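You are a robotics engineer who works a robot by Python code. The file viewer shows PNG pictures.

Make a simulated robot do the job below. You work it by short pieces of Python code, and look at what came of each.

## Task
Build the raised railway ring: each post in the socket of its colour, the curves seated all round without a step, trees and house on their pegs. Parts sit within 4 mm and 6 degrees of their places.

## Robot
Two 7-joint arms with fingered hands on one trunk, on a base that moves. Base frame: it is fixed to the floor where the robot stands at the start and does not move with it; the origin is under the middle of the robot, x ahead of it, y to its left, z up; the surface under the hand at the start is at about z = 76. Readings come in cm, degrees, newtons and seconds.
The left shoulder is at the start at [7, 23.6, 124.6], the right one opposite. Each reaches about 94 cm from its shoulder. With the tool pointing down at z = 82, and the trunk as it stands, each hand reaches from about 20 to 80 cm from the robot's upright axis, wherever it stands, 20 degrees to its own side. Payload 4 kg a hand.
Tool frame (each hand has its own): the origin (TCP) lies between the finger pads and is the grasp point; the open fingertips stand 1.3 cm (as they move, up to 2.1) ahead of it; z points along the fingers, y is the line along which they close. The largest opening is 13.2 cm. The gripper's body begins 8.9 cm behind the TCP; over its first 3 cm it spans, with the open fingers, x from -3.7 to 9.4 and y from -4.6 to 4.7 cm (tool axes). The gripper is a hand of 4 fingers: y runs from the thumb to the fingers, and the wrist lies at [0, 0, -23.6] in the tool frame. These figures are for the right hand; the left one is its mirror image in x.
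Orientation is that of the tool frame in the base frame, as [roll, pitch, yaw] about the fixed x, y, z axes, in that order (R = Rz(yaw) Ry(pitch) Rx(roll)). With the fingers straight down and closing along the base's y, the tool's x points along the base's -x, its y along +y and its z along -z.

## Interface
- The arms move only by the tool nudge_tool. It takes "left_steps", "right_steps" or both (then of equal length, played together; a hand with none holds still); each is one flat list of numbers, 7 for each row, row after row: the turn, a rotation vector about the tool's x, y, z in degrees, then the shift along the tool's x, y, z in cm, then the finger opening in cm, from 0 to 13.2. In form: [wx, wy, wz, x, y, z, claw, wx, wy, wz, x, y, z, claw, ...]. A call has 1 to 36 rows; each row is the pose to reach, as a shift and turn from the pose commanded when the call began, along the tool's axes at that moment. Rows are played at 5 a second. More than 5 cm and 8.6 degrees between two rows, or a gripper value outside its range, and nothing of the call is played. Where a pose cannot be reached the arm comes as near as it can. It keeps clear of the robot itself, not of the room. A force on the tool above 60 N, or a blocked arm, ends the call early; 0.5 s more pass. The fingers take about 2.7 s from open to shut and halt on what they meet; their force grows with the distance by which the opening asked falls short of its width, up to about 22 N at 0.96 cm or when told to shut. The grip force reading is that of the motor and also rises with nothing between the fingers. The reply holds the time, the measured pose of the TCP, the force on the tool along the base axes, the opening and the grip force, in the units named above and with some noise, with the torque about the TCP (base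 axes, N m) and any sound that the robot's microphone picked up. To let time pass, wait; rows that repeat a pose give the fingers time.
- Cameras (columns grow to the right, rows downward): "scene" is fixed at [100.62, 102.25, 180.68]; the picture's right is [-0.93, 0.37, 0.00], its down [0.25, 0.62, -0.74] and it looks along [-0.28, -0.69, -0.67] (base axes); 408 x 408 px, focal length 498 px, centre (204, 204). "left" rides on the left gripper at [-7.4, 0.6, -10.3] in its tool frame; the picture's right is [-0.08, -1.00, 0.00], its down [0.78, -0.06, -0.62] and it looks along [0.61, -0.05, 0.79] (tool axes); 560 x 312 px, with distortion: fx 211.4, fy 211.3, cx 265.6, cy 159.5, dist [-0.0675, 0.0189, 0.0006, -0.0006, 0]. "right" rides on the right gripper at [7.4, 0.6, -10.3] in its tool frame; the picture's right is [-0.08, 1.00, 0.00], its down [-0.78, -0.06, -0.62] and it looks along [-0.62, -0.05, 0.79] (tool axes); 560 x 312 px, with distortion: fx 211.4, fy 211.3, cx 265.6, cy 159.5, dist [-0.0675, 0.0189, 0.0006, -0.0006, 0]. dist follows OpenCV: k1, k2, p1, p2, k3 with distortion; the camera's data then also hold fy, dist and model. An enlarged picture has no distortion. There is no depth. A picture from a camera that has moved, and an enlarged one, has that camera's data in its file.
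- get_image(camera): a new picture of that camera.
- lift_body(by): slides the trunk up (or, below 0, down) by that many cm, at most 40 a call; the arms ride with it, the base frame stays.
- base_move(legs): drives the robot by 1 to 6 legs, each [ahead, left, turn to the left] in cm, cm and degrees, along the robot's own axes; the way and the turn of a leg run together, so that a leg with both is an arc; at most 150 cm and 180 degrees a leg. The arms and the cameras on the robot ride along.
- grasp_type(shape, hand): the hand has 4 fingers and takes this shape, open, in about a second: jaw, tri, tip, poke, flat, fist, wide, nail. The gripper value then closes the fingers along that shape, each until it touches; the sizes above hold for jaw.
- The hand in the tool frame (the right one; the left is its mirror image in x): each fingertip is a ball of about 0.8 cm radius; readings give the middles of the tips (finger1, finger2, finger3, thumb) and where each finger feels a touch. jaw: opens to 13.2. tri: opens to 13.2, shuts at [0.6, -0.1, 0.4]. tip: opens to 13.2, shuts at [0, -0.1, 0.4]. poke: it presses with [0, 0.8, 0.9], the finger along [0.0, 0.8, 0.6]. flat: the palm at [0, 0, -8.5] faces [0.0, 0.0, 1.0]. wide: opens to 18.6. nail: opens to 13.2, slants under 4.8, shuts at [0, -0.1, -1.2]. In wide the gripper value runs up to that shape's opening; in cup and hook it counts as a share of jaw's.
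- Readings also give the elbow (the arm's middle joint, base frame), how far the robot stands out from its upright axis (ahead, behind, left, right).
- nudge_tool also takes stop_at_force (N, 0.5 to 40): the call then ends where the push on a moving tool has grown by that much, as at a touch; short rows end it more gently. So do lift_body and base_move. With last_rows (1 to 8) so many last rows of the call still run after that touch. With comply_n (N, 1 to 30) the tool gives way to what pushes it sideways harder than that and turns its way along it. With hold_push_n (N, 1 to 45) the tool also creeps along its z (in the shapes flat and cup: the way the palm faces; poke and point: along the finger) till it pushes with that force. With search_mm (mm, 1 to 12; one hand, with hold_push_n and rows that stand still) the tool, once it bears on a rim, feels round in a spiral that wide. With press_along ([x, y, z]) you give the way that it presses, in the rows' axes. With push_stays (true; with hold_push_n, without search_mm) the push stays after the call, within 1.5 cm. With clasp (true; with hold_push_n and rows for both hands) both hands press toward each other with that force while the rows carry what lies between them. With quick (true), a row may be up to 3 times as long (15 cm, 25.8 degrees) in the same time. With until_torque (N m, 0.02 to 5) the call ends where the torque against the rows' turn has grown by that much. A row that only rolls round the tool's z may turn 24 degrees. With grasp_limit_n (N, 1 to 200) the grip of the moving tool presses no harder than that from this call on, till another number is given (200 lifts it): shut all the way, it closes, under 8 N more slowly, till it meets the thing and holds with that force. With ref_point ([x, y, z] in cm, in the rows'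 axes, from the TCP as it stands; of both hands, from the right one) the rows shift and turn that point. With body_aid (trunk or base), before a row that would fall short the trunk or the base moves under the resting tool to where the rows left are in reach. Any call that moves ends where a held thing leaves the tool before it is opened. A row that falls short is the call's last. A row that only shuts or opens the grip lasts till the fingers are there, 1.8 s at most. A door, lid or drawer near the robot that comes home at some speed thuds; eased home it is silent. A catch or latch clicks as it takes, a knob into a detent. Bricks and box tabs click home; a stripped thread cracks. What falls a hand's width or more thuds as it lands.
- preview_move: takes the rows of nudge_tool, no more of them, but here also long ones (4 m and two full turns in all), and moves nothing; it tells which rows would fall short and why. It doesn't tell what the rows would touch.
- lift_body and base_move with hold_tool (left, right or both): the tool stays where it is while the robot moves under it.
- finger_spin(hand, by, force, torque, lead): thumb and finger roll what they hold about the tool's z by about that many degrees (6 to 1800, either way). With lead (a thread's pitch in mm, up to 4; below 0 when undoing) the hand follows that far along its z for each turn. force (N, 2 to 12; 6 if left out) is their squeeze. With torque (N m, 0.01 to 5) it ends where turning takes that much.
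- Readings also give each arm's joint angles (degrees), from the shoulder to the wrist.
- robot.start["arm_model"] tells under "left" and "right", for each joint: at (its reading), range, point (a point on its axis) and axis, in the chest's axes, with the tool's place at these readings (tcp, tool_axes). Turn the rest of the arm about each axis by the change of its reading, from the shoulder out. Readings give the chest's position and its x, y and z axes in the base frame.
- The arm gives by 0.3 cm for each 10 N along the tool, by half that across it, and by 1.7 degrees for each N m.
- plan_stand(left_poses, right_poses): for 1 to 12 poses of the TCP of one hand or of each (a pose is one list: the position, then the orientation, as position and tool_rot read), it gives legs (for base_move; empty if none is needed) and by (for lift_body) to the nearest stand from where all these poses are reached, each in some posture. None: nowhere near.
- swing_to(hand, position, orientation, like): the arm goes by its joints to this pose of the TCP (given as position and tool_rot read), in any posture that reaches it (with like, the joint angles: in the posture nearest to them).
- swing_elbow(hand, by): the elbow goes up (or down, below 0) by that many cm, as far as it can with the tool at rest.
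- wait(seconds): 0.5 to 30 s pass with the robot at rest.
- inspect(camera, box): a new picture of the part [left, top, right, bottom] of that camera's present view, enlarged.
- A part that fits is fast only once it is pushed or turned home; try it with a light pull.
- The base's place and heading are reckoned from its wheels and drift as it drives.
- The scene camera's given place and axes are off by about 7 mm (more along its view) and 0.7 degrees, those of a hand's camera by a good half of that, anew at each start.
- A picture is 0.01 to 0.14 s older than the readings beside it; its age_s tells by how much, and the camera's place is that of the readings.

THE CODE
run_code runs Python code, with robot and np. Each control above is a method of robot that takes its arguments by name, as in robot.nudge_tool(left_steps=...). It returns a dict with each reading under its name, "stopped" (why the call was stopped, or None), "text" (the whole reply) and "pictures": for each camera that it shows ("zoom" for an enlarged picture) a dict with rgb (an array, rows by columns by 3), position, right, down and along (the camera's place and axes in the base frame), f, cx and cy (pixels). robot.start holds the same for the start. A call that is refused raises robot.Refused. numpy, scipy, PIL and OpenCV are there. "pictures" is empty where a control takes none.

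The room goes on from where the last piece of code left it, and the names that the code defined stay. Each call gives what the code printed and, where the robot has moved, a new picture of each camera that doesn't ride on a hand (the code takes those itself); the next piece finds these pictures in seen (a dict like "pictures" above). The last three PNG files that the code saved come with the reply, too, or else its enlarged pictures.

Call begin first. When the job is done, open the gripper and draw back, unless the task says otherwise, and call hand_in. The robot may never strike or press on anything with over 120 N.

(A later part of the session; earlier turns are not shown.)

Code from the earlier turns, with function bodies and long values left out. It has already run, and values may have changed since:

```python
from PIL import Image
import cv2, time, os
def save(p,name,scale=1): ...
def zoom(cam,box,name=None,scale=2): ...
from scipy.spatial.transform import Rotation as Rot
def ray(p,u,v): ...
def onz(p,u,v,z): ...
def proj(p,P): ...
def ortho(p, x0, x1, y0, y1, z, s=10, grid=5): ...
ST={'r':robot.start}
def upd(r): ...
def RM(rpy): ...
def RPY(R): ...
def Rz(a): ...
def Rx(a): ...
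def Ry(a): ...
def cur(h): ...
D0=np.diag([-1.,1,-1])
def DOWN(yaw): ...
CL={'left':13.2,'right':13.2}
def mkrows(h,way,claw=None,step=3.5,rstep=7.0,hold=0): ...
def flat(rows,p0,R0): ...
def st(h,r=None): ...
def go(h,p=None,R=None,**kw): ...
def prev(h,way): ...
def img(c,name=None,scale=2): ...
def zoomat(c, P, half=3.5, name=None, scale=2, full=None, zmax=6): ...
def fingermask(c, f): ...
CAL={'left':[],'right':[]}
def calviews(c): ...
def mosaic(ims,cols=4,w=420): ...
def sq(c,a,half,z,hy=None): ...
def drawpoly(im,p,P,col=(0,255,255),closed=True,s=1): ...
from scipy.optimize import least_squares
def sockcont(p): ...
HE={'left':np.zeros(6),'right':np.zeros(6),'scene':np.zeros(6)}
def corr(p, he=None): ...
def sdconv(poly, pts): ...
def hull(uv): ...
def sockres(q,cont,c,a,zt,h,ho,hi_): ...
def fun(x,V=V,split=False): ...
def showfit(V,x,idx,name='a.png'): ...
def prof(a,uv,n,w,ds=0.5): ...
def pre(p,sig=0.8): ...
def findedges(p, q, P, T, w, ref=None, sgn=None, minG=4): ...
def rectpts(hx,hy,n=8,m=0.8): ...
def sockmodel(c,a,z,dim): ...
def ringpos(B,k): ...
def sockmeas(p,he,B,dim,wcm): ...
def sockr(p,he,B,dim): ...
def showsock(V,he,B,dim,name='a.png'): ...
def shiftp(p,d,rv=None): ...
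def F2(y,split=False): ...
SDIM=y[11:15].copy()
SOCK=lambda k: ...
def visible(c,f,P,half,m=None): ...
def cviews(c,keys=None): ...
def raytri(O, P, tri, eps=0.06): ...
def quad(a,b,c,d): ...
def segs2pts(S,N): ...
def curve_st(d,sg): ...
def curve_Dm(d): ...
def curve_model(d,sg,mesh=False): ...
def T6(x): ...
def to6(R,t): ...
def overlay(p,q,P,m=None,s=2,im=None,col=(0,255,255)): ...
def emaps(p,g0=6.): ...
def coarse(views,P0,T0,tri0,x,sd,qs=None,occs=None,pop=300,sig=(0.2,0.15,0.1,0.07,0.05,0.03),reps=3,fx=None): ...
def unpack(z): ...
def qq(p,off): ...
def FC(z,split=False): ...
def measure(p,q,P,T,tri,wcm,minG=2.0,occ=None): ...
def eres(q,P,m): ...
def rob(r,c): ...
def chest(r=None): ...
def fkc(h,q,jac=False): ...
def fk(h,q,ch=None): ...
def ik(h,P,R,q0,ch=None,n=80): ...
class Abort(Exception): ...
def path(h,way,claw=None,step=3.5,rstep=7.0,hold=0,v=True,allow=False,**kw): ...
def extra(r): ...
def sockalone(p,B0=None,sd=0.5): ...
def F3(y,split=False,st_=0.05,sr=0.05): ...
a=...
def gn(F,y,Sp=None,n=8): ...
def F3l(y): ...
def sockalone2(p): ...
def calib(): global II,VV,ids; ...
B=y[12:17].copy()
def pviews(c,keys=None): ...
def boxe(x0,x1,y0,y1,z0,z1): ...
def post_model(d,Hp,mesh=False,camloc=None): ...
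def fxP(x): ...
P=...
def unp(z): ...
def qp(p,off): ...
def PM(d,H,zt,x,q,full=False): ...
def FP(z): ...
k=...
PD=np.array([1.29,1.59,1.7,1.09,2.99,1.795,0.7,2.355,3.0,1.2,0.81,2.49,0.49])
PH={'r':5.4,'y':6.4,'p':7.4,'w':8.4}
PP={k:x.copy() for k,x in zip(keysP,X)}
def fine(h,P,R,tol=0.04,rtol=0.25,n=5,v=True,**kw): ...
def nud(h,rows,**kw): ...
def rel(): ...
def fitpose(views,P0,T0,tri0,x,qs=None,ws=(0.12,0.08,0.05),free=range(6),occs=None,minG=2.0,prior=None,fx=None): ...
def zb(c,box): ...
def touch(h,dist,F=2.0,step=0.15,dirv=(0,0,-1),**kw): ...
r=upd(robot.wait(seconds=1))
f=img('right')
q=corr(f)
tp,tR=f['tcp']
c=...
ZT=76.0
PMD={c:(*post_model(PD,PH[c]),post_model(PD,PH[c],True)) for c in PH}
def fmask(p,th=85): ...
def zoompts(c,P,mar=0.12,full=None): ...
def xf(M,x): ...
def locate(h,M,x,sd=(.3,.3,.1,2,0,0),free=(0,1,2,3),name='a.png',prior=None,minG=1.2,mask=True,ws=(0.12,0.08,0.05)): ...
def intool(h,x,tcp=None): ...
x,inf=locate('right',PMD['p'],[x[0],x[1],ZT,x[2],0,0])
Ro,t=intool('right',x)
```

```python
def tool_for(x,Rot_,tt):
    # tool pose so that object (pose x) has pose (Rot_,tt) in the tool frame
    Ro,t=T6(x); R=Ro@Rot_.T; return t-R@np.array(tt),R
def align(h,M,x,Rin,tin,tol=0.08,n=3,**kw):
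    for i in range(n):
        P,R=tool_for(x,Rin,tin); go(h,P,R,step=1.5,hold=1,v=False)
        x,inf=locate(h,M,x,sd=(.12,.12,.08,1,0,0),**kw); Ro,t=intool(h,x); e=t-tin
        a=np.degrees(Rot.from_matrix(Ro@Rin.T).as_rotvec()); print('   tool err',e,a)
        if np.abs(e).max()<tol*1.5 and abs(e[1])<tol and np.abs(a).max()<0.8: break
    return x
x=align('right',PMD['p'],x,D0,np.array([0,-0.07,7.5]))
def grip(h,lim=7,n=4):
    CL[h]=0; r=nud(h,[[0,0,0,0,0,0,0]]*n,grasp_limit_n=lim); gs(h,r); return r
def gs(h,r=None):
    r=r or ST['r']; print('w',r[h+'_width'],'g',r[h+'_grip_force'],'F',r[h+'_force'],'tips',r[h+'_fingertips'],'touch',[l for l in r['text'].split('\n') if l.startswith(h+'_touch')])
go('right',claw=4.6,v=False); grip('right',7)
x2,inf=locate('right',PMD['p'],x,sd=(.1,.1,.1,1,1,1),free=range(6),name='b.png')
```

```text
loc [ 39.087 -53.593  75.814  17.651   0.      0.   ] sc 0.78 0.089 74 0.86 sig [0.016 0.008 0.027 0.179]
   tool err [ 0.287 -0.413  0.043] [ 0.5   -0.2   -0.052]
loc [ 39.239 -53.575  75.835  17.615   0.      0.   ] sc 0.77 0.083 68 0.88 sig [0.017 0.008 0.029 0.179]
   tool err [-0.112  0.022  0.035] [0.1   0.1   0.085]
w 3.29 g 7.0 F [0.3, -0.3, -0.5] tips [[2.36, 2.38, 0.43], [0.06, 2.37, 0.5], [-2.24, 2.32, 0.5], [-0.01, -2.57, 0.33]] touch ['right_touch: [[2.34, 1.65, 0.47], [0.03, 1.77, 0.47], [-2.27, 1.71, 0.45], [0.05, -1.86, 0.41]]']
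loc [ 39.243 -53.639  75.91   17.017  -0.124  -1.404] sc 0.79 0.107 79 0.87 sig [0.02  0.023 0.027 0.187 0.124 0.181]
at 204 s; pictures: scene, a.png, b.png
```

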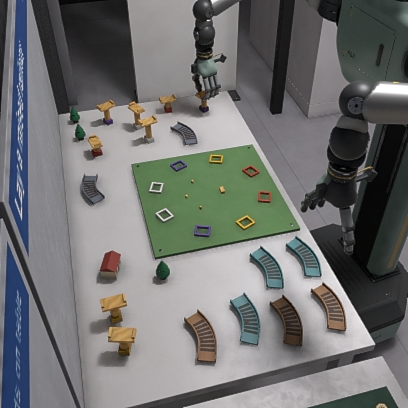

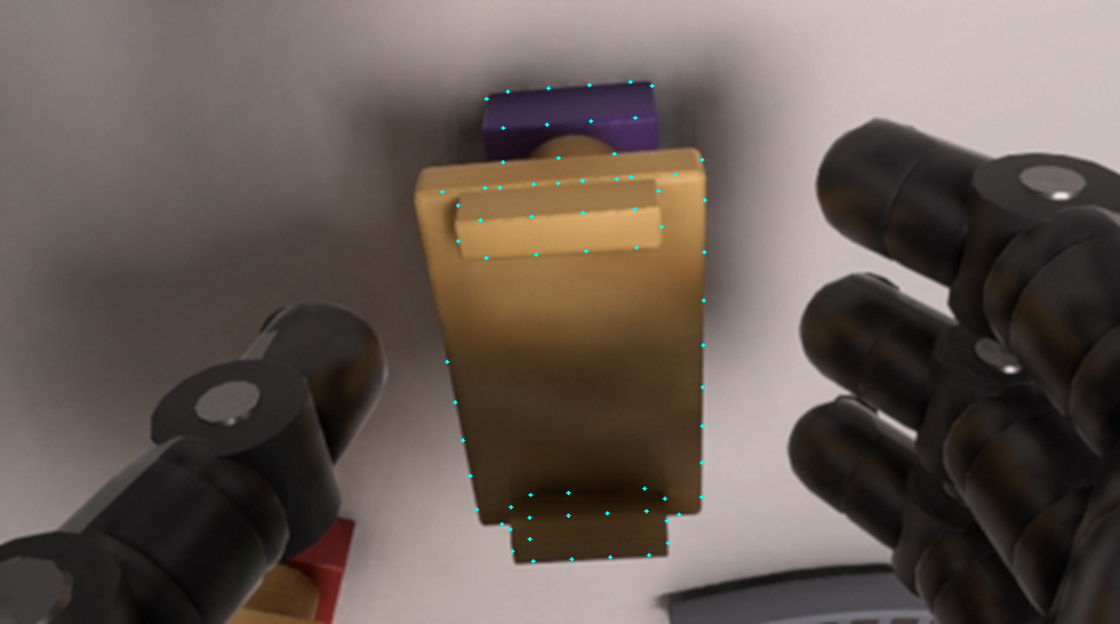

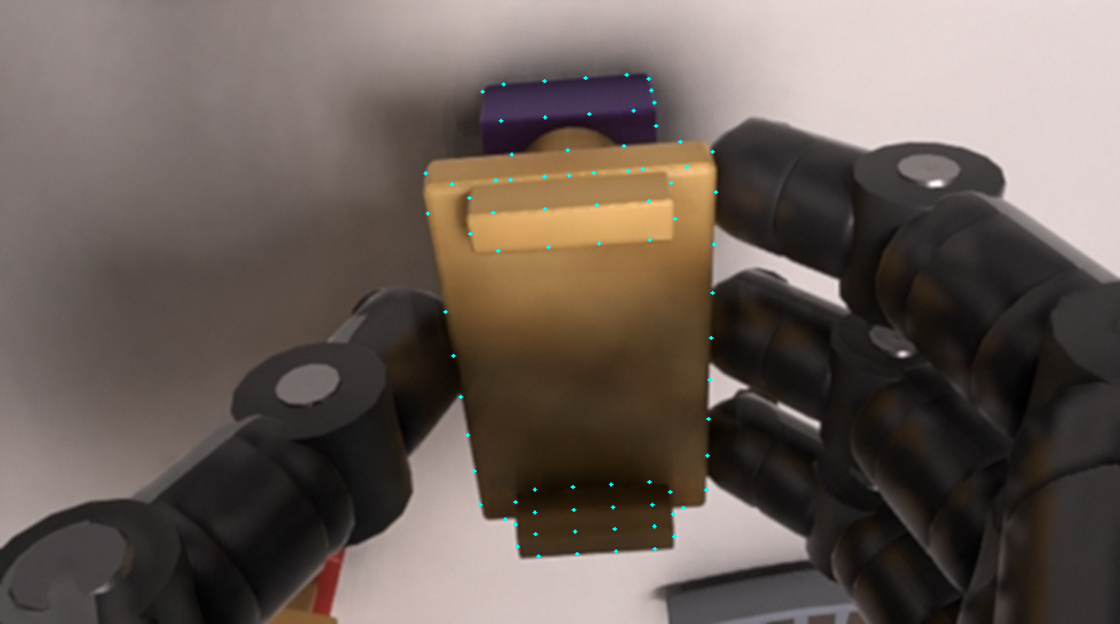

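```python
def inhand(h,M,Rin,tin,name='b.png',sd=(.1,.1,.1,1,1,1),**kw):
    p,R=cur(h); x=to6(R@Rin,p+R@tin)
    x,inf=locate(h,M,x,sd=sd,free=range(6),name=name,**kw); Ro,t=intool(h,x)
    print('   in hand',t,'tilt',np.degrees(Rot.from_matrix(Ro@Rin.T).as_rotvec())); return Ro,t,inf
def heldtri(h,M,Rin,tin,grow=1.04):
    p,R=cur(h); tri=M[2]; c=tri.reshape(-1,3).mean(0); return ((tri-c)*grow+c)@(R@Rin).T+p+R@tin
SP0,ST0,SN0=sockmodel([0,0],0,0,SDIM)
def seesock(h,x,tri=None,name='a.png',first=True,prior=(0.3,0.3,0.1,0.5,1,1)):
    x=np.array(x,float); R,t=T6(x); p=zoompts(h,SP0@R.T+t,mar=0.25); q=corr(p); occ=fmask(p,60); x00=x.copy(); H,W=occ.shape
    def vis(P):
        u=proj(q,P); ok=~occ[np.clip(u[:,1].astype(int),0,H-1),np.clip(u[:,0].astype(int),0,W-1)]
        return ok if tri is None else ok&~raytri(q['position'],P,tri)
    for w in ((0.4,0.3,0.2,0.12,0.07) if first else (0.25,0.18,0.12,0.07)):
        R,t=T6(x); P=SP0@R.T+t; M=(P[:32]+P[32:])/2; M=M[vis(M)]; mid=proj(q,M)
        col=pre(p)[np.clip(mid[:,1].astype(int),0,H-1),np.clip(mid[:,0].astype(int),0,W-1)]
        gi=(col[:,1]-np.maximum(col[:,0],col[:,2]))/(col[:,1]+8); col=col[gi<0.05] if (gi<0.05).sum()>3 else col
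        b=col.sum(1); ref=np.median(col[b>=np.percentile(b,50)],axis=0); dep=(P-q['position'])@q['along']
        uv,n,ok=findedges(p,q,P,ST0@R.T,w*q['f']/dep,ref=ref,sgn=SN0@R.T,minG=1.2); m=(uv,n,ok&vis(P),dep/q['f']*10)
        def F(u,raw=False):
            R,t=T6(np.r_[u,0,0]); r=eres(q,SP0@R.T+t,m)
            return r if raw else np.r_[rob(r,w*3),(u-x00[:4])/np.array(prior[:4])*0.3]
        s=least_squares(F,x[:4],max_nfev=12); x[:4]=s.x
    r=F(s.x,True); R,t=T6(x); im=overlay(p,q,SP0@R.T+t,m)
    if name: Image.fromarray(im).save(name)
    print('sock',x[:4],'med %.3f'%np.median(np.abs(r)),len(r),'inl %.2f'%(np.abs(r)<.35).mean(),'d',x[:4]-x00[:4])
    return x,im
h='right'; M=PMD['p']; Rin,tin=intool(h,x2)
p,R=cur(h); go(h,p+[0,0,2],R,step=0.8,v=False); go(h,p+[0,0,11],R,v=False); gs(h)
Rin,tin,inf=inhand(h,M,Rin,tin)
k=6; c,a=ringpos(B,k); a-=180; xs=np.array([c[0],c[1],B[4],a,0,0])
u=np.array([np.cos(np.radians(a)),np.sin(np.radians(a)),0])
P,R=tool_for(xs+np.r_[u*3.5+[0,0,1.5],0,0,0],Rin,tin); print(P)
path(h,[([P[0],P[1],p[2]+11],R),(P,R)])
Rin,tin,inf=inhand(h,M,Rin,tin)
xs,_=seesock(h,xs,heldtri(h,M,Rin,tin))
```

```text
>> right hand out of reach, approached as far as the arm can: row 2 (row 2: joint 3, 5 at its end (1 is at the shoulder); short by 1.2 cm and 0.0 degrees)
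STOPPED None
right pos [39.32, -53.74, 90.38] rot [-179.7, -0.1, -161.7] F [0.4, -0.5, -0.5] w 3.27 g 7.0 q [120.3, 87.9, -126.0, 103.8, -84.2, -0.7, -2.7]
Traceback (most recent call last):
  File "code41", line 29, in <module>
    p,R=cur(h); go(h,p+[0,0,2],R,step=0.8,v=False); go(h,p+[0,0,11],R,v=False); gs(h)
                                                    ~~^^^^^^^^^^^^^^^^^^^^^^^^
  File "code6", line 40, in go
    def go(h,p=None,R=None,**kw): return path(h,[(p,R)],**kw)
                                         ~~~~^^^^^^^^^^^^^^^^
  File "code25", line 14, in path
    if not allow: st(h); raise Abort(r['stopped'])
                         ^^^^^^^^^^^^^^^^^^^^^^^^^
Abort: None
at 206 s; pictures: scene
```

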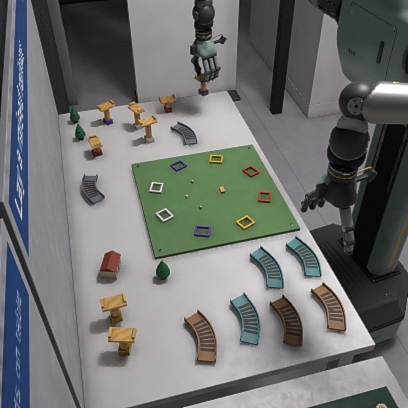

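```python
go(h,[45,-36,90.5],DOWN(0)); gs(h)
Rin,tin,inf=inhand(h,M,Rin,tin)
k=6; c,a=ringpos(B,k); a-=180; xs=np.array([c[0],c[1],B[4],a,0,0])
u=np.array([np.cos(np.radians(a)),np.sin(np.radians(a)),0])
P,R=tool_for(xs+np.r_[u*3.5+[0,0,1.5],0,0,0],Rin,tin); print(P)
path(h,[([P[0],P[1],90.5],R),(P,R)])
Rin,tin,inf=inhand(h,M,Rin,tin)
xs,_=seesock(h,xs,heldtri(h,M,Rin,tin))
```

```text
right pos [45.03, -35.61, 90.34] rot [-179.8, 0.0, 179.8] F [0.1, 0.4, 0.9] w 3.27 g 6.8 q [113.2, 63.5, -123.7, 115.8, -74.1, 3.3, 50.0]
w 3.27 g 6.8 F [0.1, 0.4, 0.9] tips [[2.36, 2.38, 0.43], [0.06, 2.37, 0.5], [-2.24, 2.32, 0.5], [-0.01, -2.57, 0.33]] touch ['right_touch: [[2.37, 1.66, 0.45], [0.01, 1.76, 0.46], [-2.29, 1.69, 0.54], [0.03, -1.93, 0.4]]']
loc [ 45.101 -35.669  82.87   -0.564   0.098  -1.25 ] sc 0.77 0.143 77 0.92 sig [0.021 0.023 0.027 0.253 0.124 0.206]
   in hand [-0.071 -0.033  7.47 ] tilt [-0.456  0.12  -0.319]
[ 59.932 -19.512  86.887]
right pos [60.08, -19.85, 87.32] rot [179.2, 0.1, -74.5] F [0.5, 0.5, -0.1] w 3.26 g 7.0 q [104.3, 24.9, -126.0, 82.2, -62.2, 17.3, -48.1]
loc [ 60.075 -19.689  79.79  104.864   0.204  -0.436] sc 0.86 0.091 82 0.89 sig [0.015 0.023 0.022 0.177 0.136 0.131]
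   in hand [-0.143 -0.143  7.529] tilt [0.185 0.197 0.275]
sock [ 60.701 -22.774  77.942 105.446] med 0.095 51 inl 0.94 d [-0.03   0.061  0.024  0.154]
at 213 s; pictures: scene, b.png, a.png
```

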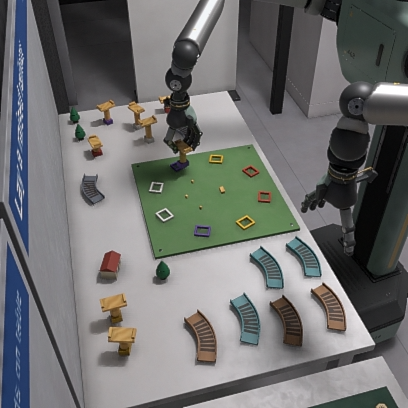

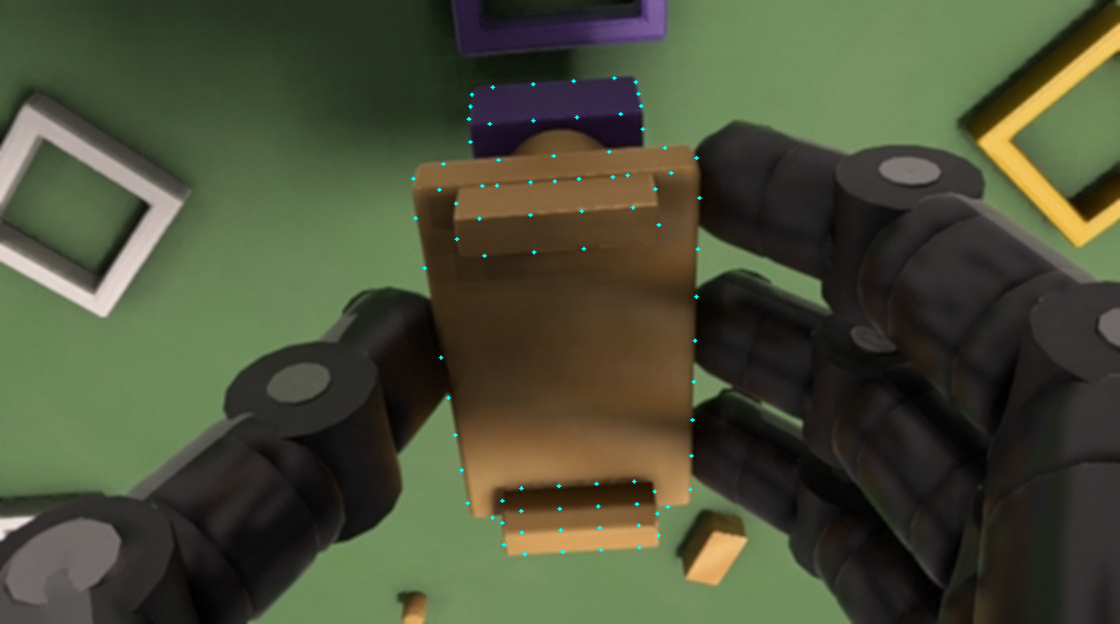

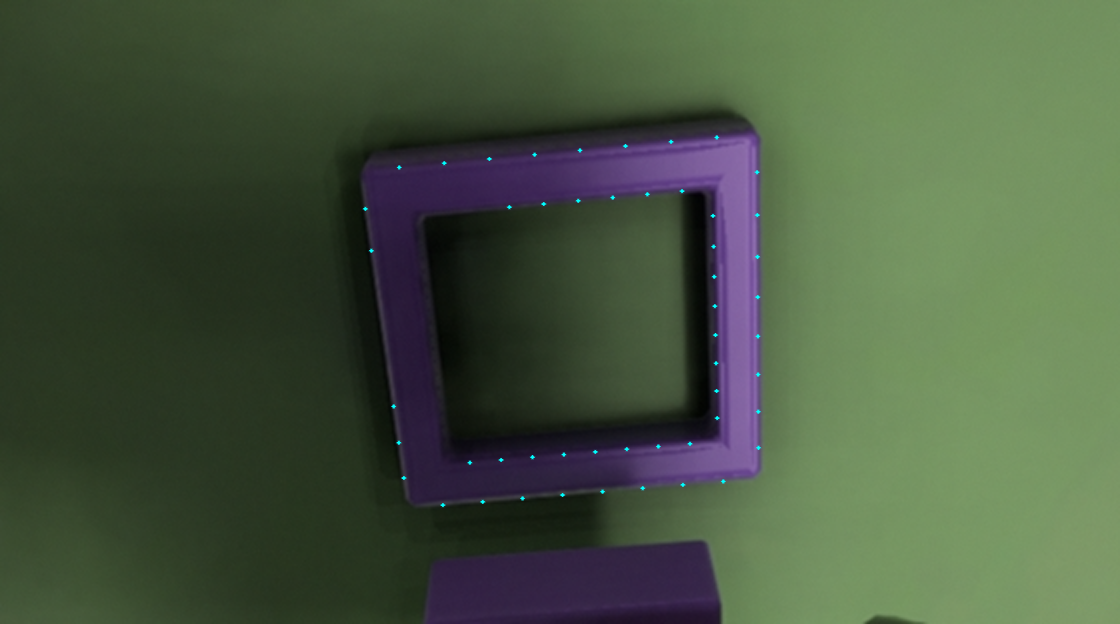

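```python
MOUNT={}
for c in CAL:
    ts=[];Rs=[]
    for p in CAL[c]:
        tp,tR=p['tcp']; ts.append(tR.T@(p['position']-tp)); Rs.append(tR.T@np.array([p['right'],p['down'],p['along']]).T)
    MOUNT[c]=(Rot.from_matrix(Rs).mean().as_matrix(),np.median(ts,0)); print(MOUNT[c],np.std(ts,0))
LAST={}
def tcpof(p):
    Rm,tm=MOUNT[p['cam']]; Rc=Rot.from_matrix(np.array([p['right'],p['down'],p['along']]).T).as_matrix(); R=Rc@Rm.T
    return np.array(p['position'])-R@tm,R
def note_pose(p):
    c=p['cam']
    if c=='scene': return
    t,R=tcpof(p); p['tcp']=(t,R); d=dict(ST['r']); d[c+'_position']=[round(float(a),3) for a in t]; d[c+'_tool_rot']=[round(float(a),3) for a in RPY(R)]; ST['r']=d
def img(c,name=None,scale=2):
    p=robot.get_image(camera=c)['pictures'][c]; p['cam']=c; note_pose(p)
    if name: save(p,name,scale)
    return p
def zb(c,box):
    p=robot.inspect(camera=c,box=box)['pictures']['zoom']; p['cam']=c; note_pose(p); return p
print(cur(h)[0]); img(h); print(cur(h)[0])
Rin,tin,inf=inhand(h,M,Rin,tin); xs,_=seesock(h,xs,heldtri(h,M,Rin,tin))
def objnow(h,Rin,tin): p,R=cur(h); return to6(R@Rin,p+R@tin)
def relerr(xo,xt):
    Ro,to=T6(xo); Rt,tt=T6(xt); return Rt.T@(to-tt),np.degrees(Rot.from_matrix(Rt.T@Ro).as_rotvec())
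for i in range(3):
    P,R=tool_for(xs+[0,0,0.45,0,0,0],Rin,tin); go(h,P,R,step=1,hold=2,v=False)
    Rin,tin,inf=inhand(h,M,Rin,tin); xs,_=seesock(h,xs,heldtri(h,M,Rin,tin),first=False)
    e,a=relerr(objnow(h,Rin,tin),xs); print('ERR',e,a)
    if np.abs(e[:2]).max()<0.05 and np.abs(a).max()<0.7: break
```

```text
(array([[-0.077,  0.785,  0.615],
       [-0.997, -0.06 , -0.048],
       [-0.001, -0.617,  0.787]]), array([ -7.372,   0.554, -10.283])) [0.118 0.068 0.091]
(array([[-0.077, -0.785, -0.615],
       [ 0.997, -0.061, -0.047],
       [ 0.   , -0.616,  0.787]]), array([  7.445,   0.603, -10.293])) [0.109 0.108 0.089]
[ 60.08 -19.85  87.32]
[ 59.992 -19.776  87.23 ]
loc [ 60.074 -19.693  79.792 104.905   0.223  -0.431] sc 0.87 0.084 83 0.9 sig [0.016 0.021 0.022 0.175 0.13  0.134]
   in hand [-0.019 -0.2    7.436] tilt [-0.044  0.225 -0.166]
sock [ 60.705 -22.773  77.939 105.419] med 0.074 48 inl 0.94 d [ 0.004  0.001 -0.003 -0.027]
loc [ 60.697 -22.783  78.279 105.457  -0.009   0.139] sc 0.85 0.096 84 0.83 sig [0.016 0.024 0.024 0.179 0.138 0.14 ]
   in hand [-0.015 -0.19   7.437] tilt [-0.08   0.004  0.011]
sock [ 60.7   -22.874  77.97  105.484] med 0.072 17 inl 1.00 d [-0.005 -0.102  0.031  0.065]
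ERR [ 0.089 -0.022  0.309] [ 0.139 -0.009 -0.028]
loc [ 60.589 -22.844  78.485 105.382  -0.016   0.195] sc 0.86 0.109 81 0.86 sig [0.019 0.026 0.024 0.186 0.148 0.151]
   in hand [-0.009 -0.198  7.43 ] tilt [ 0.043 -0.01  -0.009]
sock [ 60.652 -22.876  78.029 105.399] med 0.096 17 inl 1.00 d [-0.048 -0.002  0.06  -0.086]
ERR [0.048 0.052 0.456] [ 0.195 -0.016 -0.016]
loc [ 60.767 -22.893  78.443 105.455  -0.09   -0.454] sc 0.84 0.089 84 0.83 sig [0.017 0.019 0.023 0.179 0.117 0.145]
   in hand [-0.016 -0.187  7.44 ] tilt [-0.074  0.024 -0.038]
sock [ 60.686 -22.801  78.055 105.315] med 0.053 12 inl 1.00 d [ 0.034  0.076  0.026 -0.083]
ERR [-0.11  -0.054  0.388] [-0.454 -0.09   0.139]
at 215 s; pictures: scene, b.png, a.png
```

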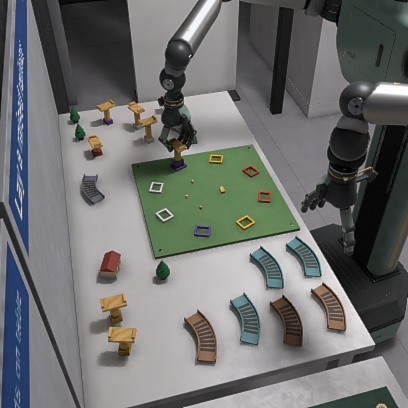

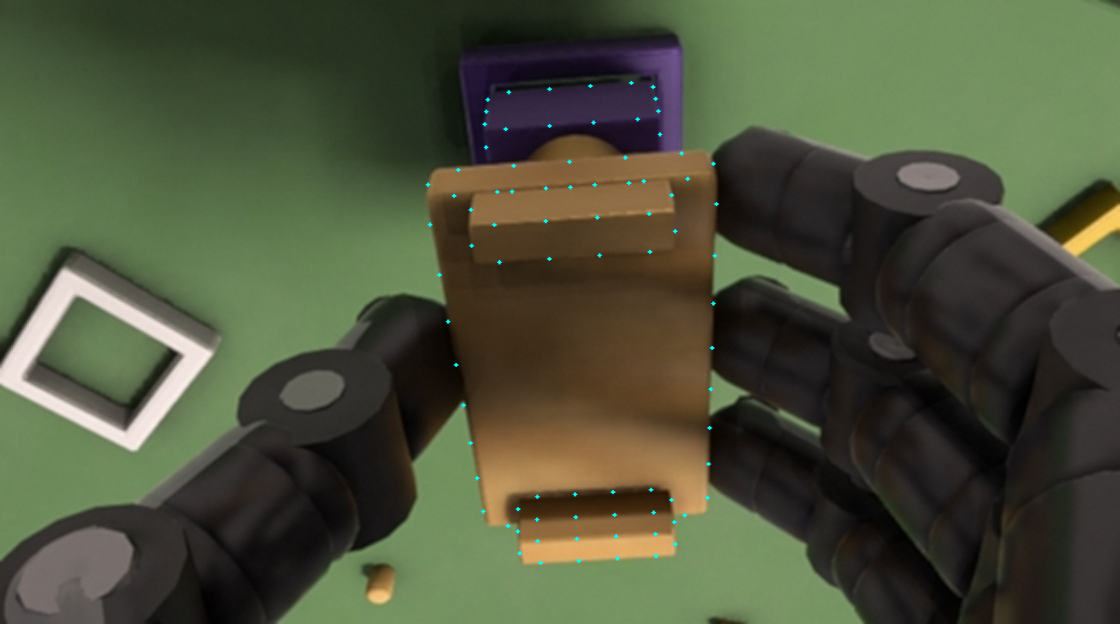

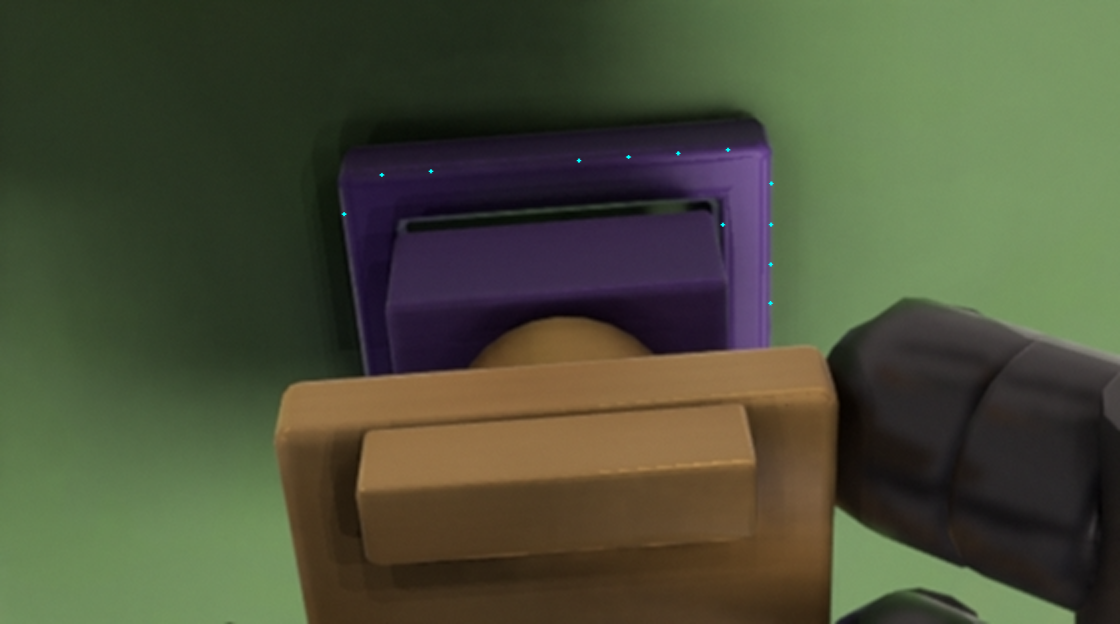

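```python
def heldtri(h,M,Rin,tin):
    p,R=cur(h); return M[2]@(R@Rin).T+p+R@tin
def seesock(h,x,tri=None,name='a.png',first=True,prior=(0.3,0.3,0.06,0.4,1,1)):
    x=np.array(x,float); R,t=T6(x); p=zoompts(h,SP0@R.T+t,mar=0.25); q=corr(p); x00=x.copy(); H,W=p['rgb'].shape[:2]
    def vis(P):
        ok=np.ones(len(P),bool)
        if tri is not None:
            for d in (q['right'],-q['right'],q['down'],-q['down']): ok&=~raytri(q['position'],P+0.04*d,tri)
        return ok
    for w in ((0.4,0.3,0.2,0.12,0.07) if first else (0.25,0.18,0.12,0.07)):
        R,t=T6(x); P=SP0@R.T+t; M=(P[:32]+P[32:])/2; vm=vis(M); mid=proj(q,M)
        col=pre(p)[np.clip(mid[:,1].astype(int),0,H-1),np.clip(mid[:,0].astype(int),0,W-1)]
        gi=(col[:,1]-np.maximum(col[:,0],col[:,2]))/(col[:,1]+8); good=(gi<0.05)&vm
        if good.sum()<3: good=vm
        # local reference colour: nearest good mid points
        dd=np.linalg.norm(M[:,None]-M[None],axis=2)+1e3*~good[None]; ref=np.median(col[np.argsort(dd,1)[:,:5]],axis=1); ref=np.r_[ref,ref][:,None,:]
        dep=(P-q['position'])@q['along']
        uv,n,ok=findedges(p,q,P,ST0@R.T,w*q['f']/dep,ref=ref,sgn=SN0@R.T,minG=1.0); m=(uv,n,ok&vis(P),dep/q['f']*10)
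        def F(u,raw=False):
            R,t=T6(np.r_[u,0,0]); r=eres(q,SP0@R.T+t,m)
            return r if raw else np.r_[rob(r,w*3),(u-x00[:4])/np.array(prior[:4])*0.3]
        s=least_squares(F,x[:4],max_nfev=12); x[:4]=s.x
    r=F(s.x,True); R,t=T6(x); im=overlay(p,q,SP0@R.T+t,m)
    if name: Image.fromarray(im).save(name)
    print('sock',x[:4],'med %.3f'%np.median(np.abs(r)),len(r),'inl %.2f'%(np.abs(r)<.35).mean(),'d',x[:4]-x00[:4])
    return x,im
xs[2]=77.95
xs,_=seesock(h,xs,heldtri(h,M,Rin,tin),first=False); e,a=relerr(objnow(h,Rin,tin),xs); print('ERR',e,a)
def descend(h,xt,Rin,tin,zend,F=2.5,step=0.1):
    # rows: first correct sideways at the present height, then go down
    P,R=tool_for(xt,Rin,tin); p,R0=cur(h); z0=p[2]; z1=P[2]+zend; n=min(34,int(np.ceil((z0-z1)/step)))
    rows=[(np.r_[P[:2],z],R,CL[h]) for z in np.r_[z0,np.linspace(z0,z1,n+1)[1:]]]
    r=upd(robot.nudge_tool(**{h+'_steps':flat(rows,p,R0)},stop_at_force=F)); 
    print('descend:',(r['stopped'] or 'no stop')[:40],r[h+'_force'],r[h+'_moment'],r[h+'_width']); return r
r=descend(h,xs,Rin,tin,-1.2)
Rin,tin,inf=inhand(h,M,Rin,tin); xs,_=seesock(h,xs,heldtri(h,M,Rin,tin),first=False); e,a=relerr(objnow(h,Rin,tin),xs); print('ERR',e,a)
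```

```text
sock [ 60.645 -22.721  77.941 105.378] med 0.059 27 inl 0.93 d [-0.041  0.08  -0.009  0.062]
ERR [-0.198 -0.072  0.502] [-0.454 -0.09   0.077]
descend: stopped in row 18 (right hand): the forc [0.6, 0.3, -0.5] [-0.06, -0.03, -0.02] 3.25
loc [ 60.883 -22.865  77.035 105.301   0.702  -0.153] sc 0.80 0.166 83 0.84 sig [0.02  0.027 0.026 0.22  0.137 0.189]
   in hand [ 0.125 -0.256  7.357] tilt [0.494 0.626 0.155]
sock [ 60.907 -22.938  77.965 105.459] med 0.137 23 inl 0.87 d [ 0.261 -0.217  0.024  0.081]
ERR [ 0.076  0.004 -0.93 ] [-0.152  0.702 -0.157]
at 219 s; pictures: scene, b.png, a.png
```

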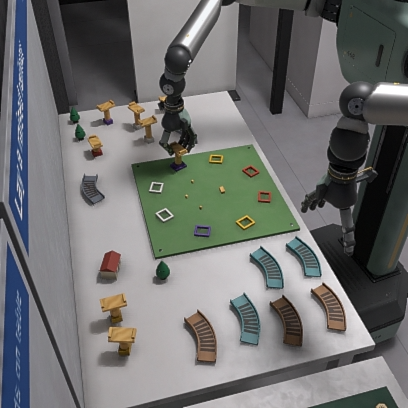

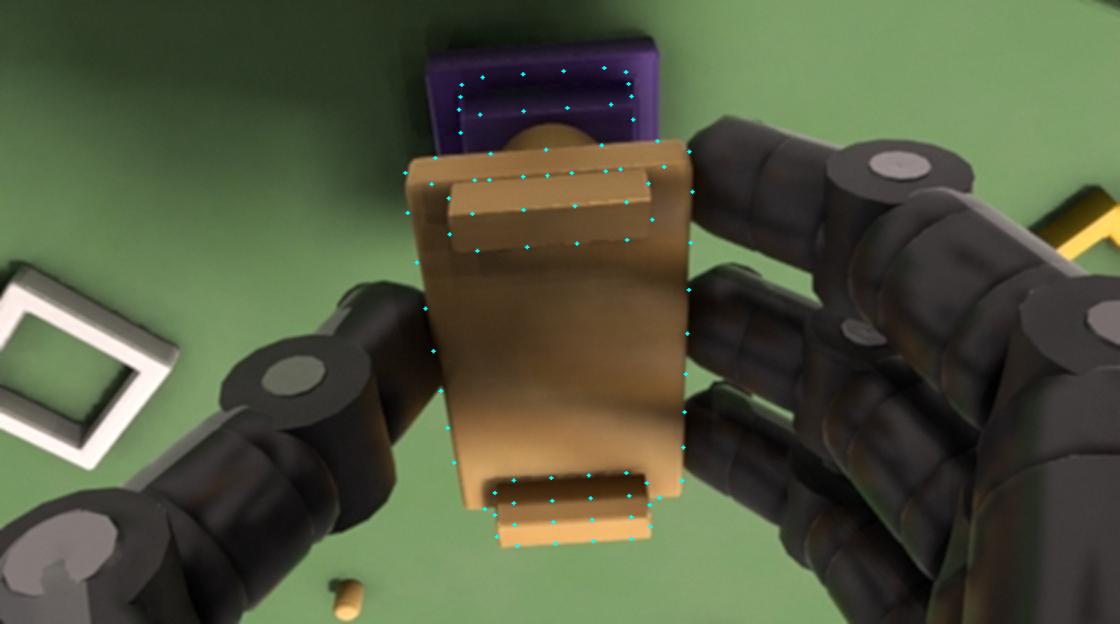

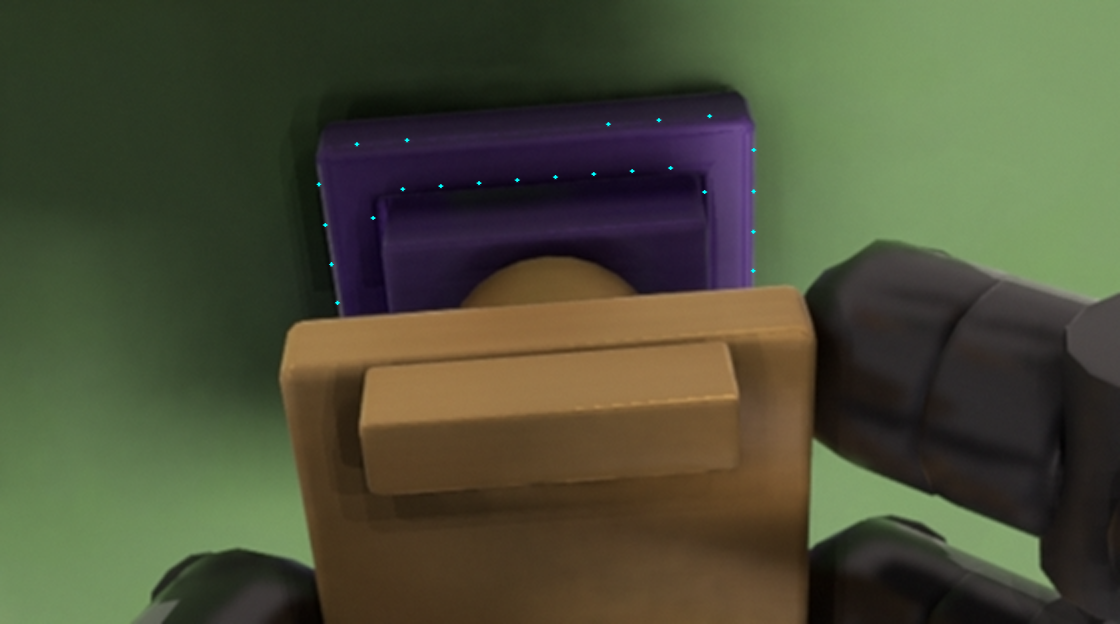

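```python
def release(h,w,up=4.0):
    CL[h]=w; r=nud(h,[[0,0,0,0,0,0,w]]*3); p,R=cur(h)
    go(h,p+[0,0,up],R,step=1.0,v=False); 
xo=objnow(h,Rin,tin)
release(h,5.5,3.5)
xo[4:]=0; x,inf=locate(h,M,xo,sd=(.15,.15,.1,1,.5,.5),free=range(6),name='b.png')
xs,_=seesock(h,xs,M[2]@T6(x)[0].T+x[:3],first=False); print(relerr(x,xs))
zoom('scene',[150,130,210,190],'c.png',1.5);
```

```text
loc [ 60.587 -22.803  77.197 105.329   0.636   0.775] sc 0.73 0.108 75 0.85 sig [0.02  0.034 0.032 0.205 0.216 0.155]
sock [ 60.747 -22.993  77.982 105.463] med 0.103 22 inl 0.77 d [-0.159 -0.055  0.017  0.004]
(array([ 0.225,  0.104, -0.785]), array([ 0.776,  0.635, -0.138]))
at 222 s; pictures: scene, b.png, a.png, c.png
```

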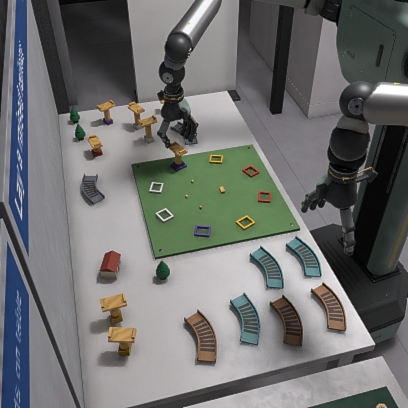

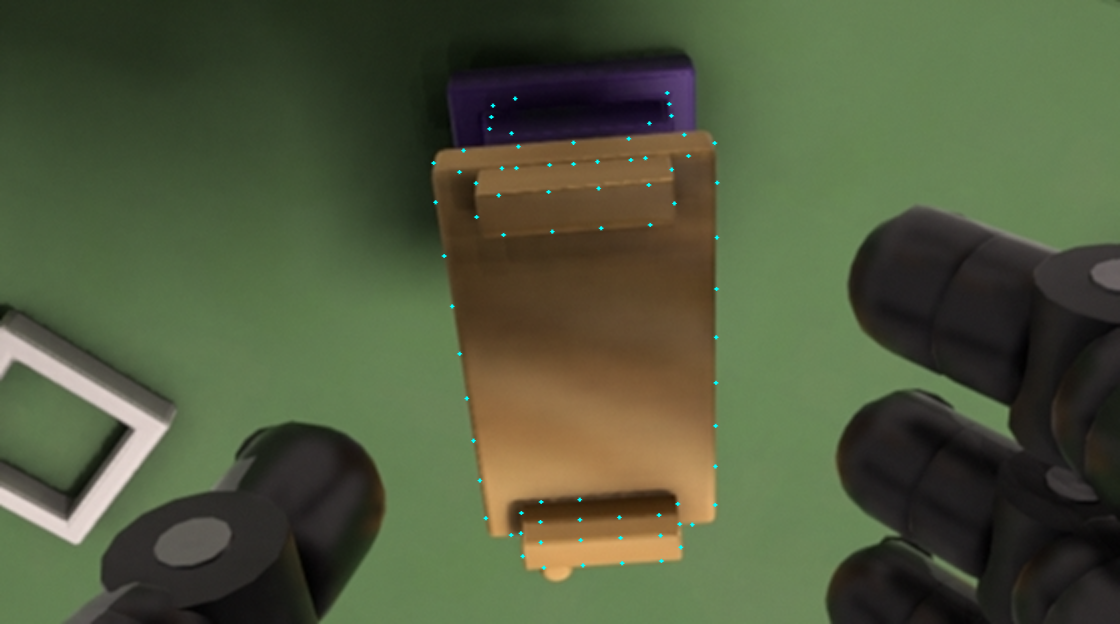

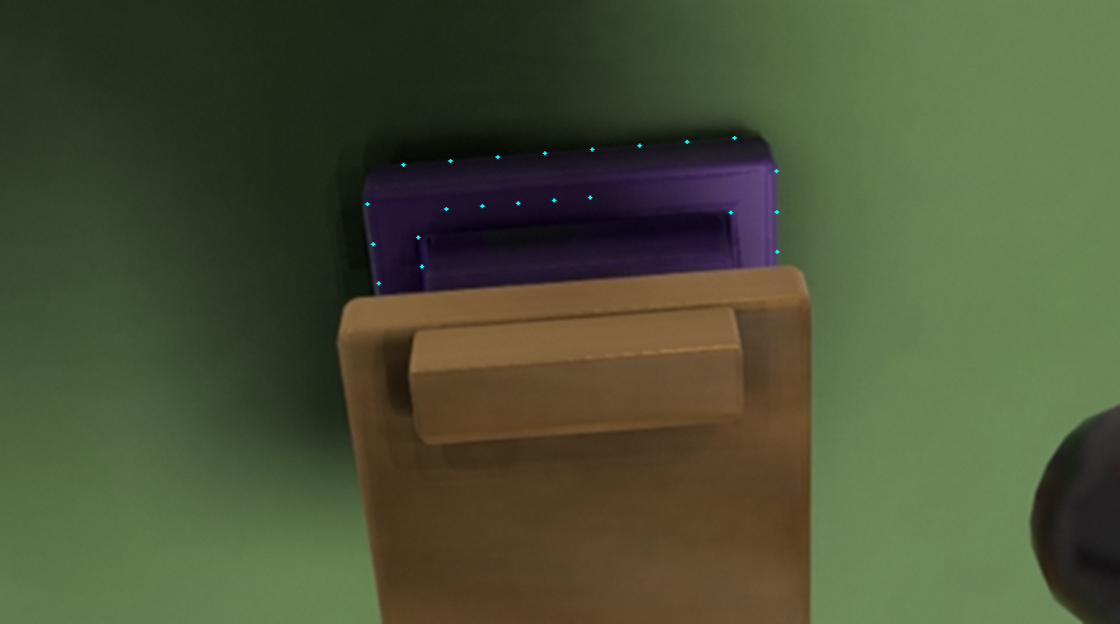

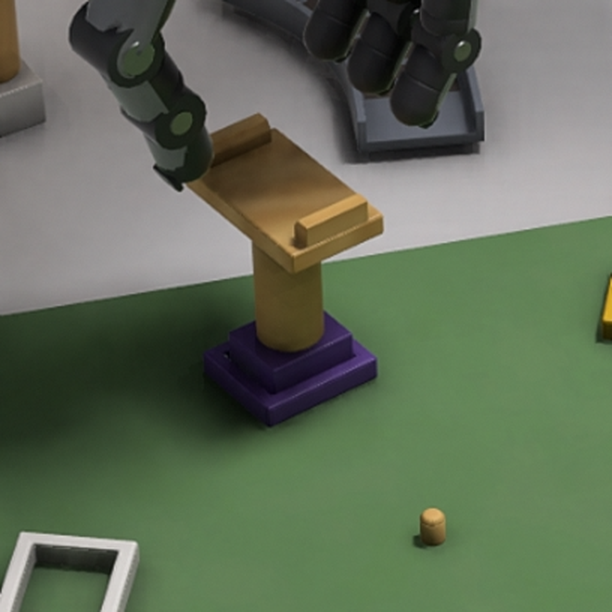

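```python
SH=0.9
def sock_model():
    o=SDIM; S=[];N=[];tr=[]
    ot,it_=sq([0,0],0,o[0],0,o[1]),sq([0,0],0,o[2],0,o[3]); ob,ib=ot-[0,0,SH],it_-[0,0,SH]
    for i in range(4):
        j=(i+1)%4; S+=[(ot[i],ot[j]),(it_[i],it_[j]),(ob[i],ob[j]),(ot[i],ob[i])]; N+=[12,12,4,2]
        tr+=quad(ot[i],ot[j],it_[j],it_[i])+quad(ot[i],ot[j],ob[j],ob[i])+quad(it_[i],it_[j],ib[j],ib[i])
    return (*segs2pts(S,N),np.array(tr))
SM=sock_model()
def trimask(p,tri,dil=2):
    q=corr(p); m=np.zeros(p['rgb'].shape[:2],np.uint8)
    for t in proj(q,tri): cv2.fillConvexPoly(m,np.round(np.clip(t,-3000,3000)*16).astype(np.int32),1,8,4)
    return cv2.dilate(m,np.ones((2*dil+1,2*dil+1),np.uint8)).astype(bool)
def seesock(h,x,tri=None,name='a.png',first=True):
    x=np.array(x,float); x00=x.copy(); p=zoompts(h,xf(SM,x),mar=0.25); occ=None if tri is None else [trimask(p,tri)]
    emaps(p,g0=3.)
    x,sc=coarse([p],*SM,x,(.25,.25,.04,.3,0,0) if first else (.15,.15,.01,.1,0,0),occs=occ,sig=(0.15,0.1,0.06,0.035,0.02),reps=3,pop=250)
    x[2]=x00[2] if not first else x[2]
    x,inf=fitpose([p],*SM,x,free=(0,1,2,3),occs=occ,minG=0.8,ws=(0.08,0.06,0.05),prior=(1,1,0.1 if first else 0.03,.3,1,1))
    im=overlay(p,corr(p),xf(SM,x),inf['ms'][0])
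    if name: Image.fromarray(im).save(name)
    print('sock',x[:4],'sc %.2f'%sc,inf['med'],inf['n'],inf['inl'],'d',x[:4]-x00[:4]); return x,im
xs,_=seesock(h,xs,M[2]@T6(x)[0].T+x[:3],first=False); print(relerr(x,xs))
def reach(h,P,R,ch=None):
    best=None
    for j7 in (-120,0,120):
        q,e=ik(h,P,R,[105,30,-120,85,-68,15,j7],ch)
        if best is None or e<best[1]-1e-3: best=(q.round(0),round(e,2))
    return best
for nm,P,yw in [('r1',[52.2,-58.6,81.5],-4),('w2',[66.2,-51.9,84.5],109),('w2',[66.2,-51.9,84.5],-71),('w1',[64.9,-42.3,84.5],9),('p2',[75.9,-59.4,83.5],17),('k7',[71,-14.8,85.5],150),('k0',[72.7,-1.9,85.5],15),('k4',[39.8,-10.9,82.5],15)]:
    print(nm,reach('right',P,DOWN(yw)))
```

```text
sock [ 60.714 -22.819  77.982 105.271] sc 0.79 0.127 29 0.76 d [-0.033  0.174  0.    -0.192]
(array([ 0.049,  0.118, -0.786]), array([0.775, 0.637, 0.053]))
r1 (array([  83.,   62., -102.,   58.,  -72.,    7.,    2.]), np.float64(0.0))
w2 (array([  87.,   26., -146.,   20.,  -54.,   54.,  -95.]), np.float64(3.58))
w2 (array([  87.,   26., -146.,   20.,  -55.,   54.,   85.]), np.float64(3.53))
w1 (array([  89.,   35., -111.,   44.,  -74.,   15.,    2.]), np.float64(0.0))
p2 (array([  88.,   31., -146.,   18.,   -1.,   69.,   44.]), np.float64(22.97))
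k7 (array([  92.,   -3., -140.,   30.,  -61.,   43., -107.]), np.float64(0.0))
k0 (array([  90.,  -19., -146.,   19.,  -26.,   69.,   69.]), np.float64(20.23))
k4 (array([  94.,   28., -115.,  119.,  -68.,   -8.,   74.]), np.float64(0.0))
at 222 s; pictures: a.png
```

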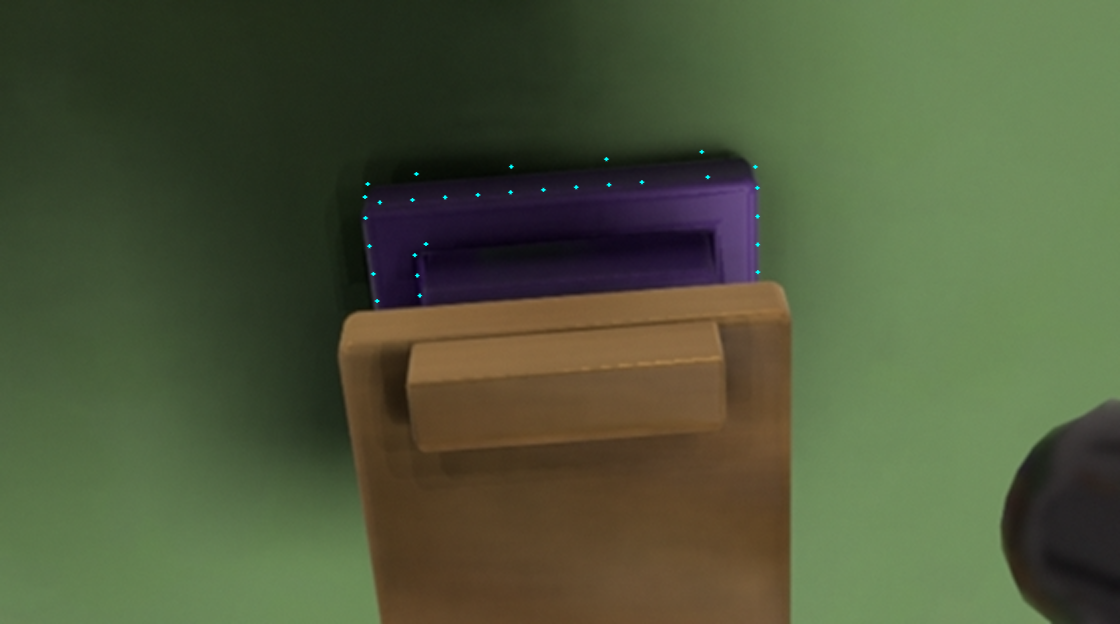

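```python
SH=0.8; SM=sock_model()
def savemos(ims,name='a.png',cols=2,w=800): Image.fromarray(mosaic(ims,cols,w)).save(name)
HOLD={}
def pick_post(h,col,x,yaw,ztr,via=[],w0=6.0):
    M=PMD[col]; Hp=PH[col]; ims=[]
    p,R=cur(h); Rg=DOWN(yaw)
    path(h,[(np.r_[p[:2],max(p[2],ztr)],R)]+via+[([x[0],x[1],ztr],Rg),([x[0],x[1],ZT+Hp+3.5],Rg)],claw=w0,hold=1)
    x,inf=locate(h,M,[x[0],x[1],ZT,yaw,0,0],sd=(.4,.4,.12,3,0,0),name=None); ims.append(inf['im'])
    savemos(ims); assert inf['inl']>0.7 and abs(x[2]-ZT)<0.5
    P,R=tool_for(x,D0,np.array([0,-0.07,Hp+2.0])); go(h,P,R,step=1.5,hold=1,v=False)
    x,inf=locate(h,M,x,sd=(.15,.15,.08,1,0,0),name=None)
    x=align(h,M,x,D0,np.array([0,-0.07,Hp+0.1]),name=None)
    go(h,claw=4.6,v=False); r=grip(h,7)
    assert 3.0<r[h+'_width']<3.7
    Rin,tin=intool(h,x); p,R=cur(h); go(h,p+[0,0,2],R,step=0.8,hold=1,v=False)
    Rin,tin,inf=inhand(h,M,Rin,tin,name=None); ims.append(inf['im']); savemos(ims); gs(h)
    HOLD[h]=[M,Rin,tin]
pick_post('right','r',PP['r1'],PP['r1'][2],91,via=[([55,-38,91],DOWN(50))])
```

```text
right pos [52.3, -58.9, 84.88] rot [180.0, 0.4, 176.5] F [-0.9, 0.1, 0.4] w 5.96 g 0.0 q [97.5, 63.2, -120.5, 65.1, -69.1, 12.8, 6.9]
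loc [ 52.349 -58.535  75.881  -3.842   0.      0.   ] sc 0.67 0.083 67 0.84 sig [0.019 0.007 0.039 0.177]
loc [ 52.249 -58.548  75.843  -3.876   0.      0.   ] sc 0.68 0.094 68 0.84 sig [0.018 0.008 0.034 0.193]
loc [ 52.254 -58.618  75.799  -3.715   0.      0.   ] sc 0.69 0.116 69 0.81 sig [0.019 0.008 0.031 0.179]
   tool err [-0.086 -0.063  0.073] [ 0.093 -0.035 -0.246]
w 3.33 g 6.8 F [-1.1, 1.0, 0.5] tips [[2.31, 2.39, 0.48], [0.0, 2.36, 0.47], [-2.29, 2.46, 0.55], [0.0, -2.47, 0.32]] touch ['right_touch: [[2.32, 1.89, 0.51], [-0.04, 1.78, 0.47], [-2.35, 1.84, 0.5], [0.05, -1.8, 0.24]]']
loc [ 52.529 -58.391  77.886  -3.756  -0.267  -2.272] sc 0.69 0.111 73 0.84 sig [0.027 0.024 0.028 0.197 0.182 0.27 ]
   in hand [-0.082 -0.169  5.485] tilt [ 2.478 -0.164  0.203]
w 3.33 g 6.9 F [0.8, -0.4, -0.4] tips [[2.31, 2.39, 0.48], [0.0, 2.36, 0.47], [-2.29, 2.46, 0.55], [0.0, -2.47, 0.32]] touch ['right_touch: [[2.28, 1.83, 0.54], [-0.04, 1.84, 0.47], [-2.24, 1.71, 0.48], [0.03, -1.75, 0.24]]']
at 233 s; pictures: scene, a.png
```

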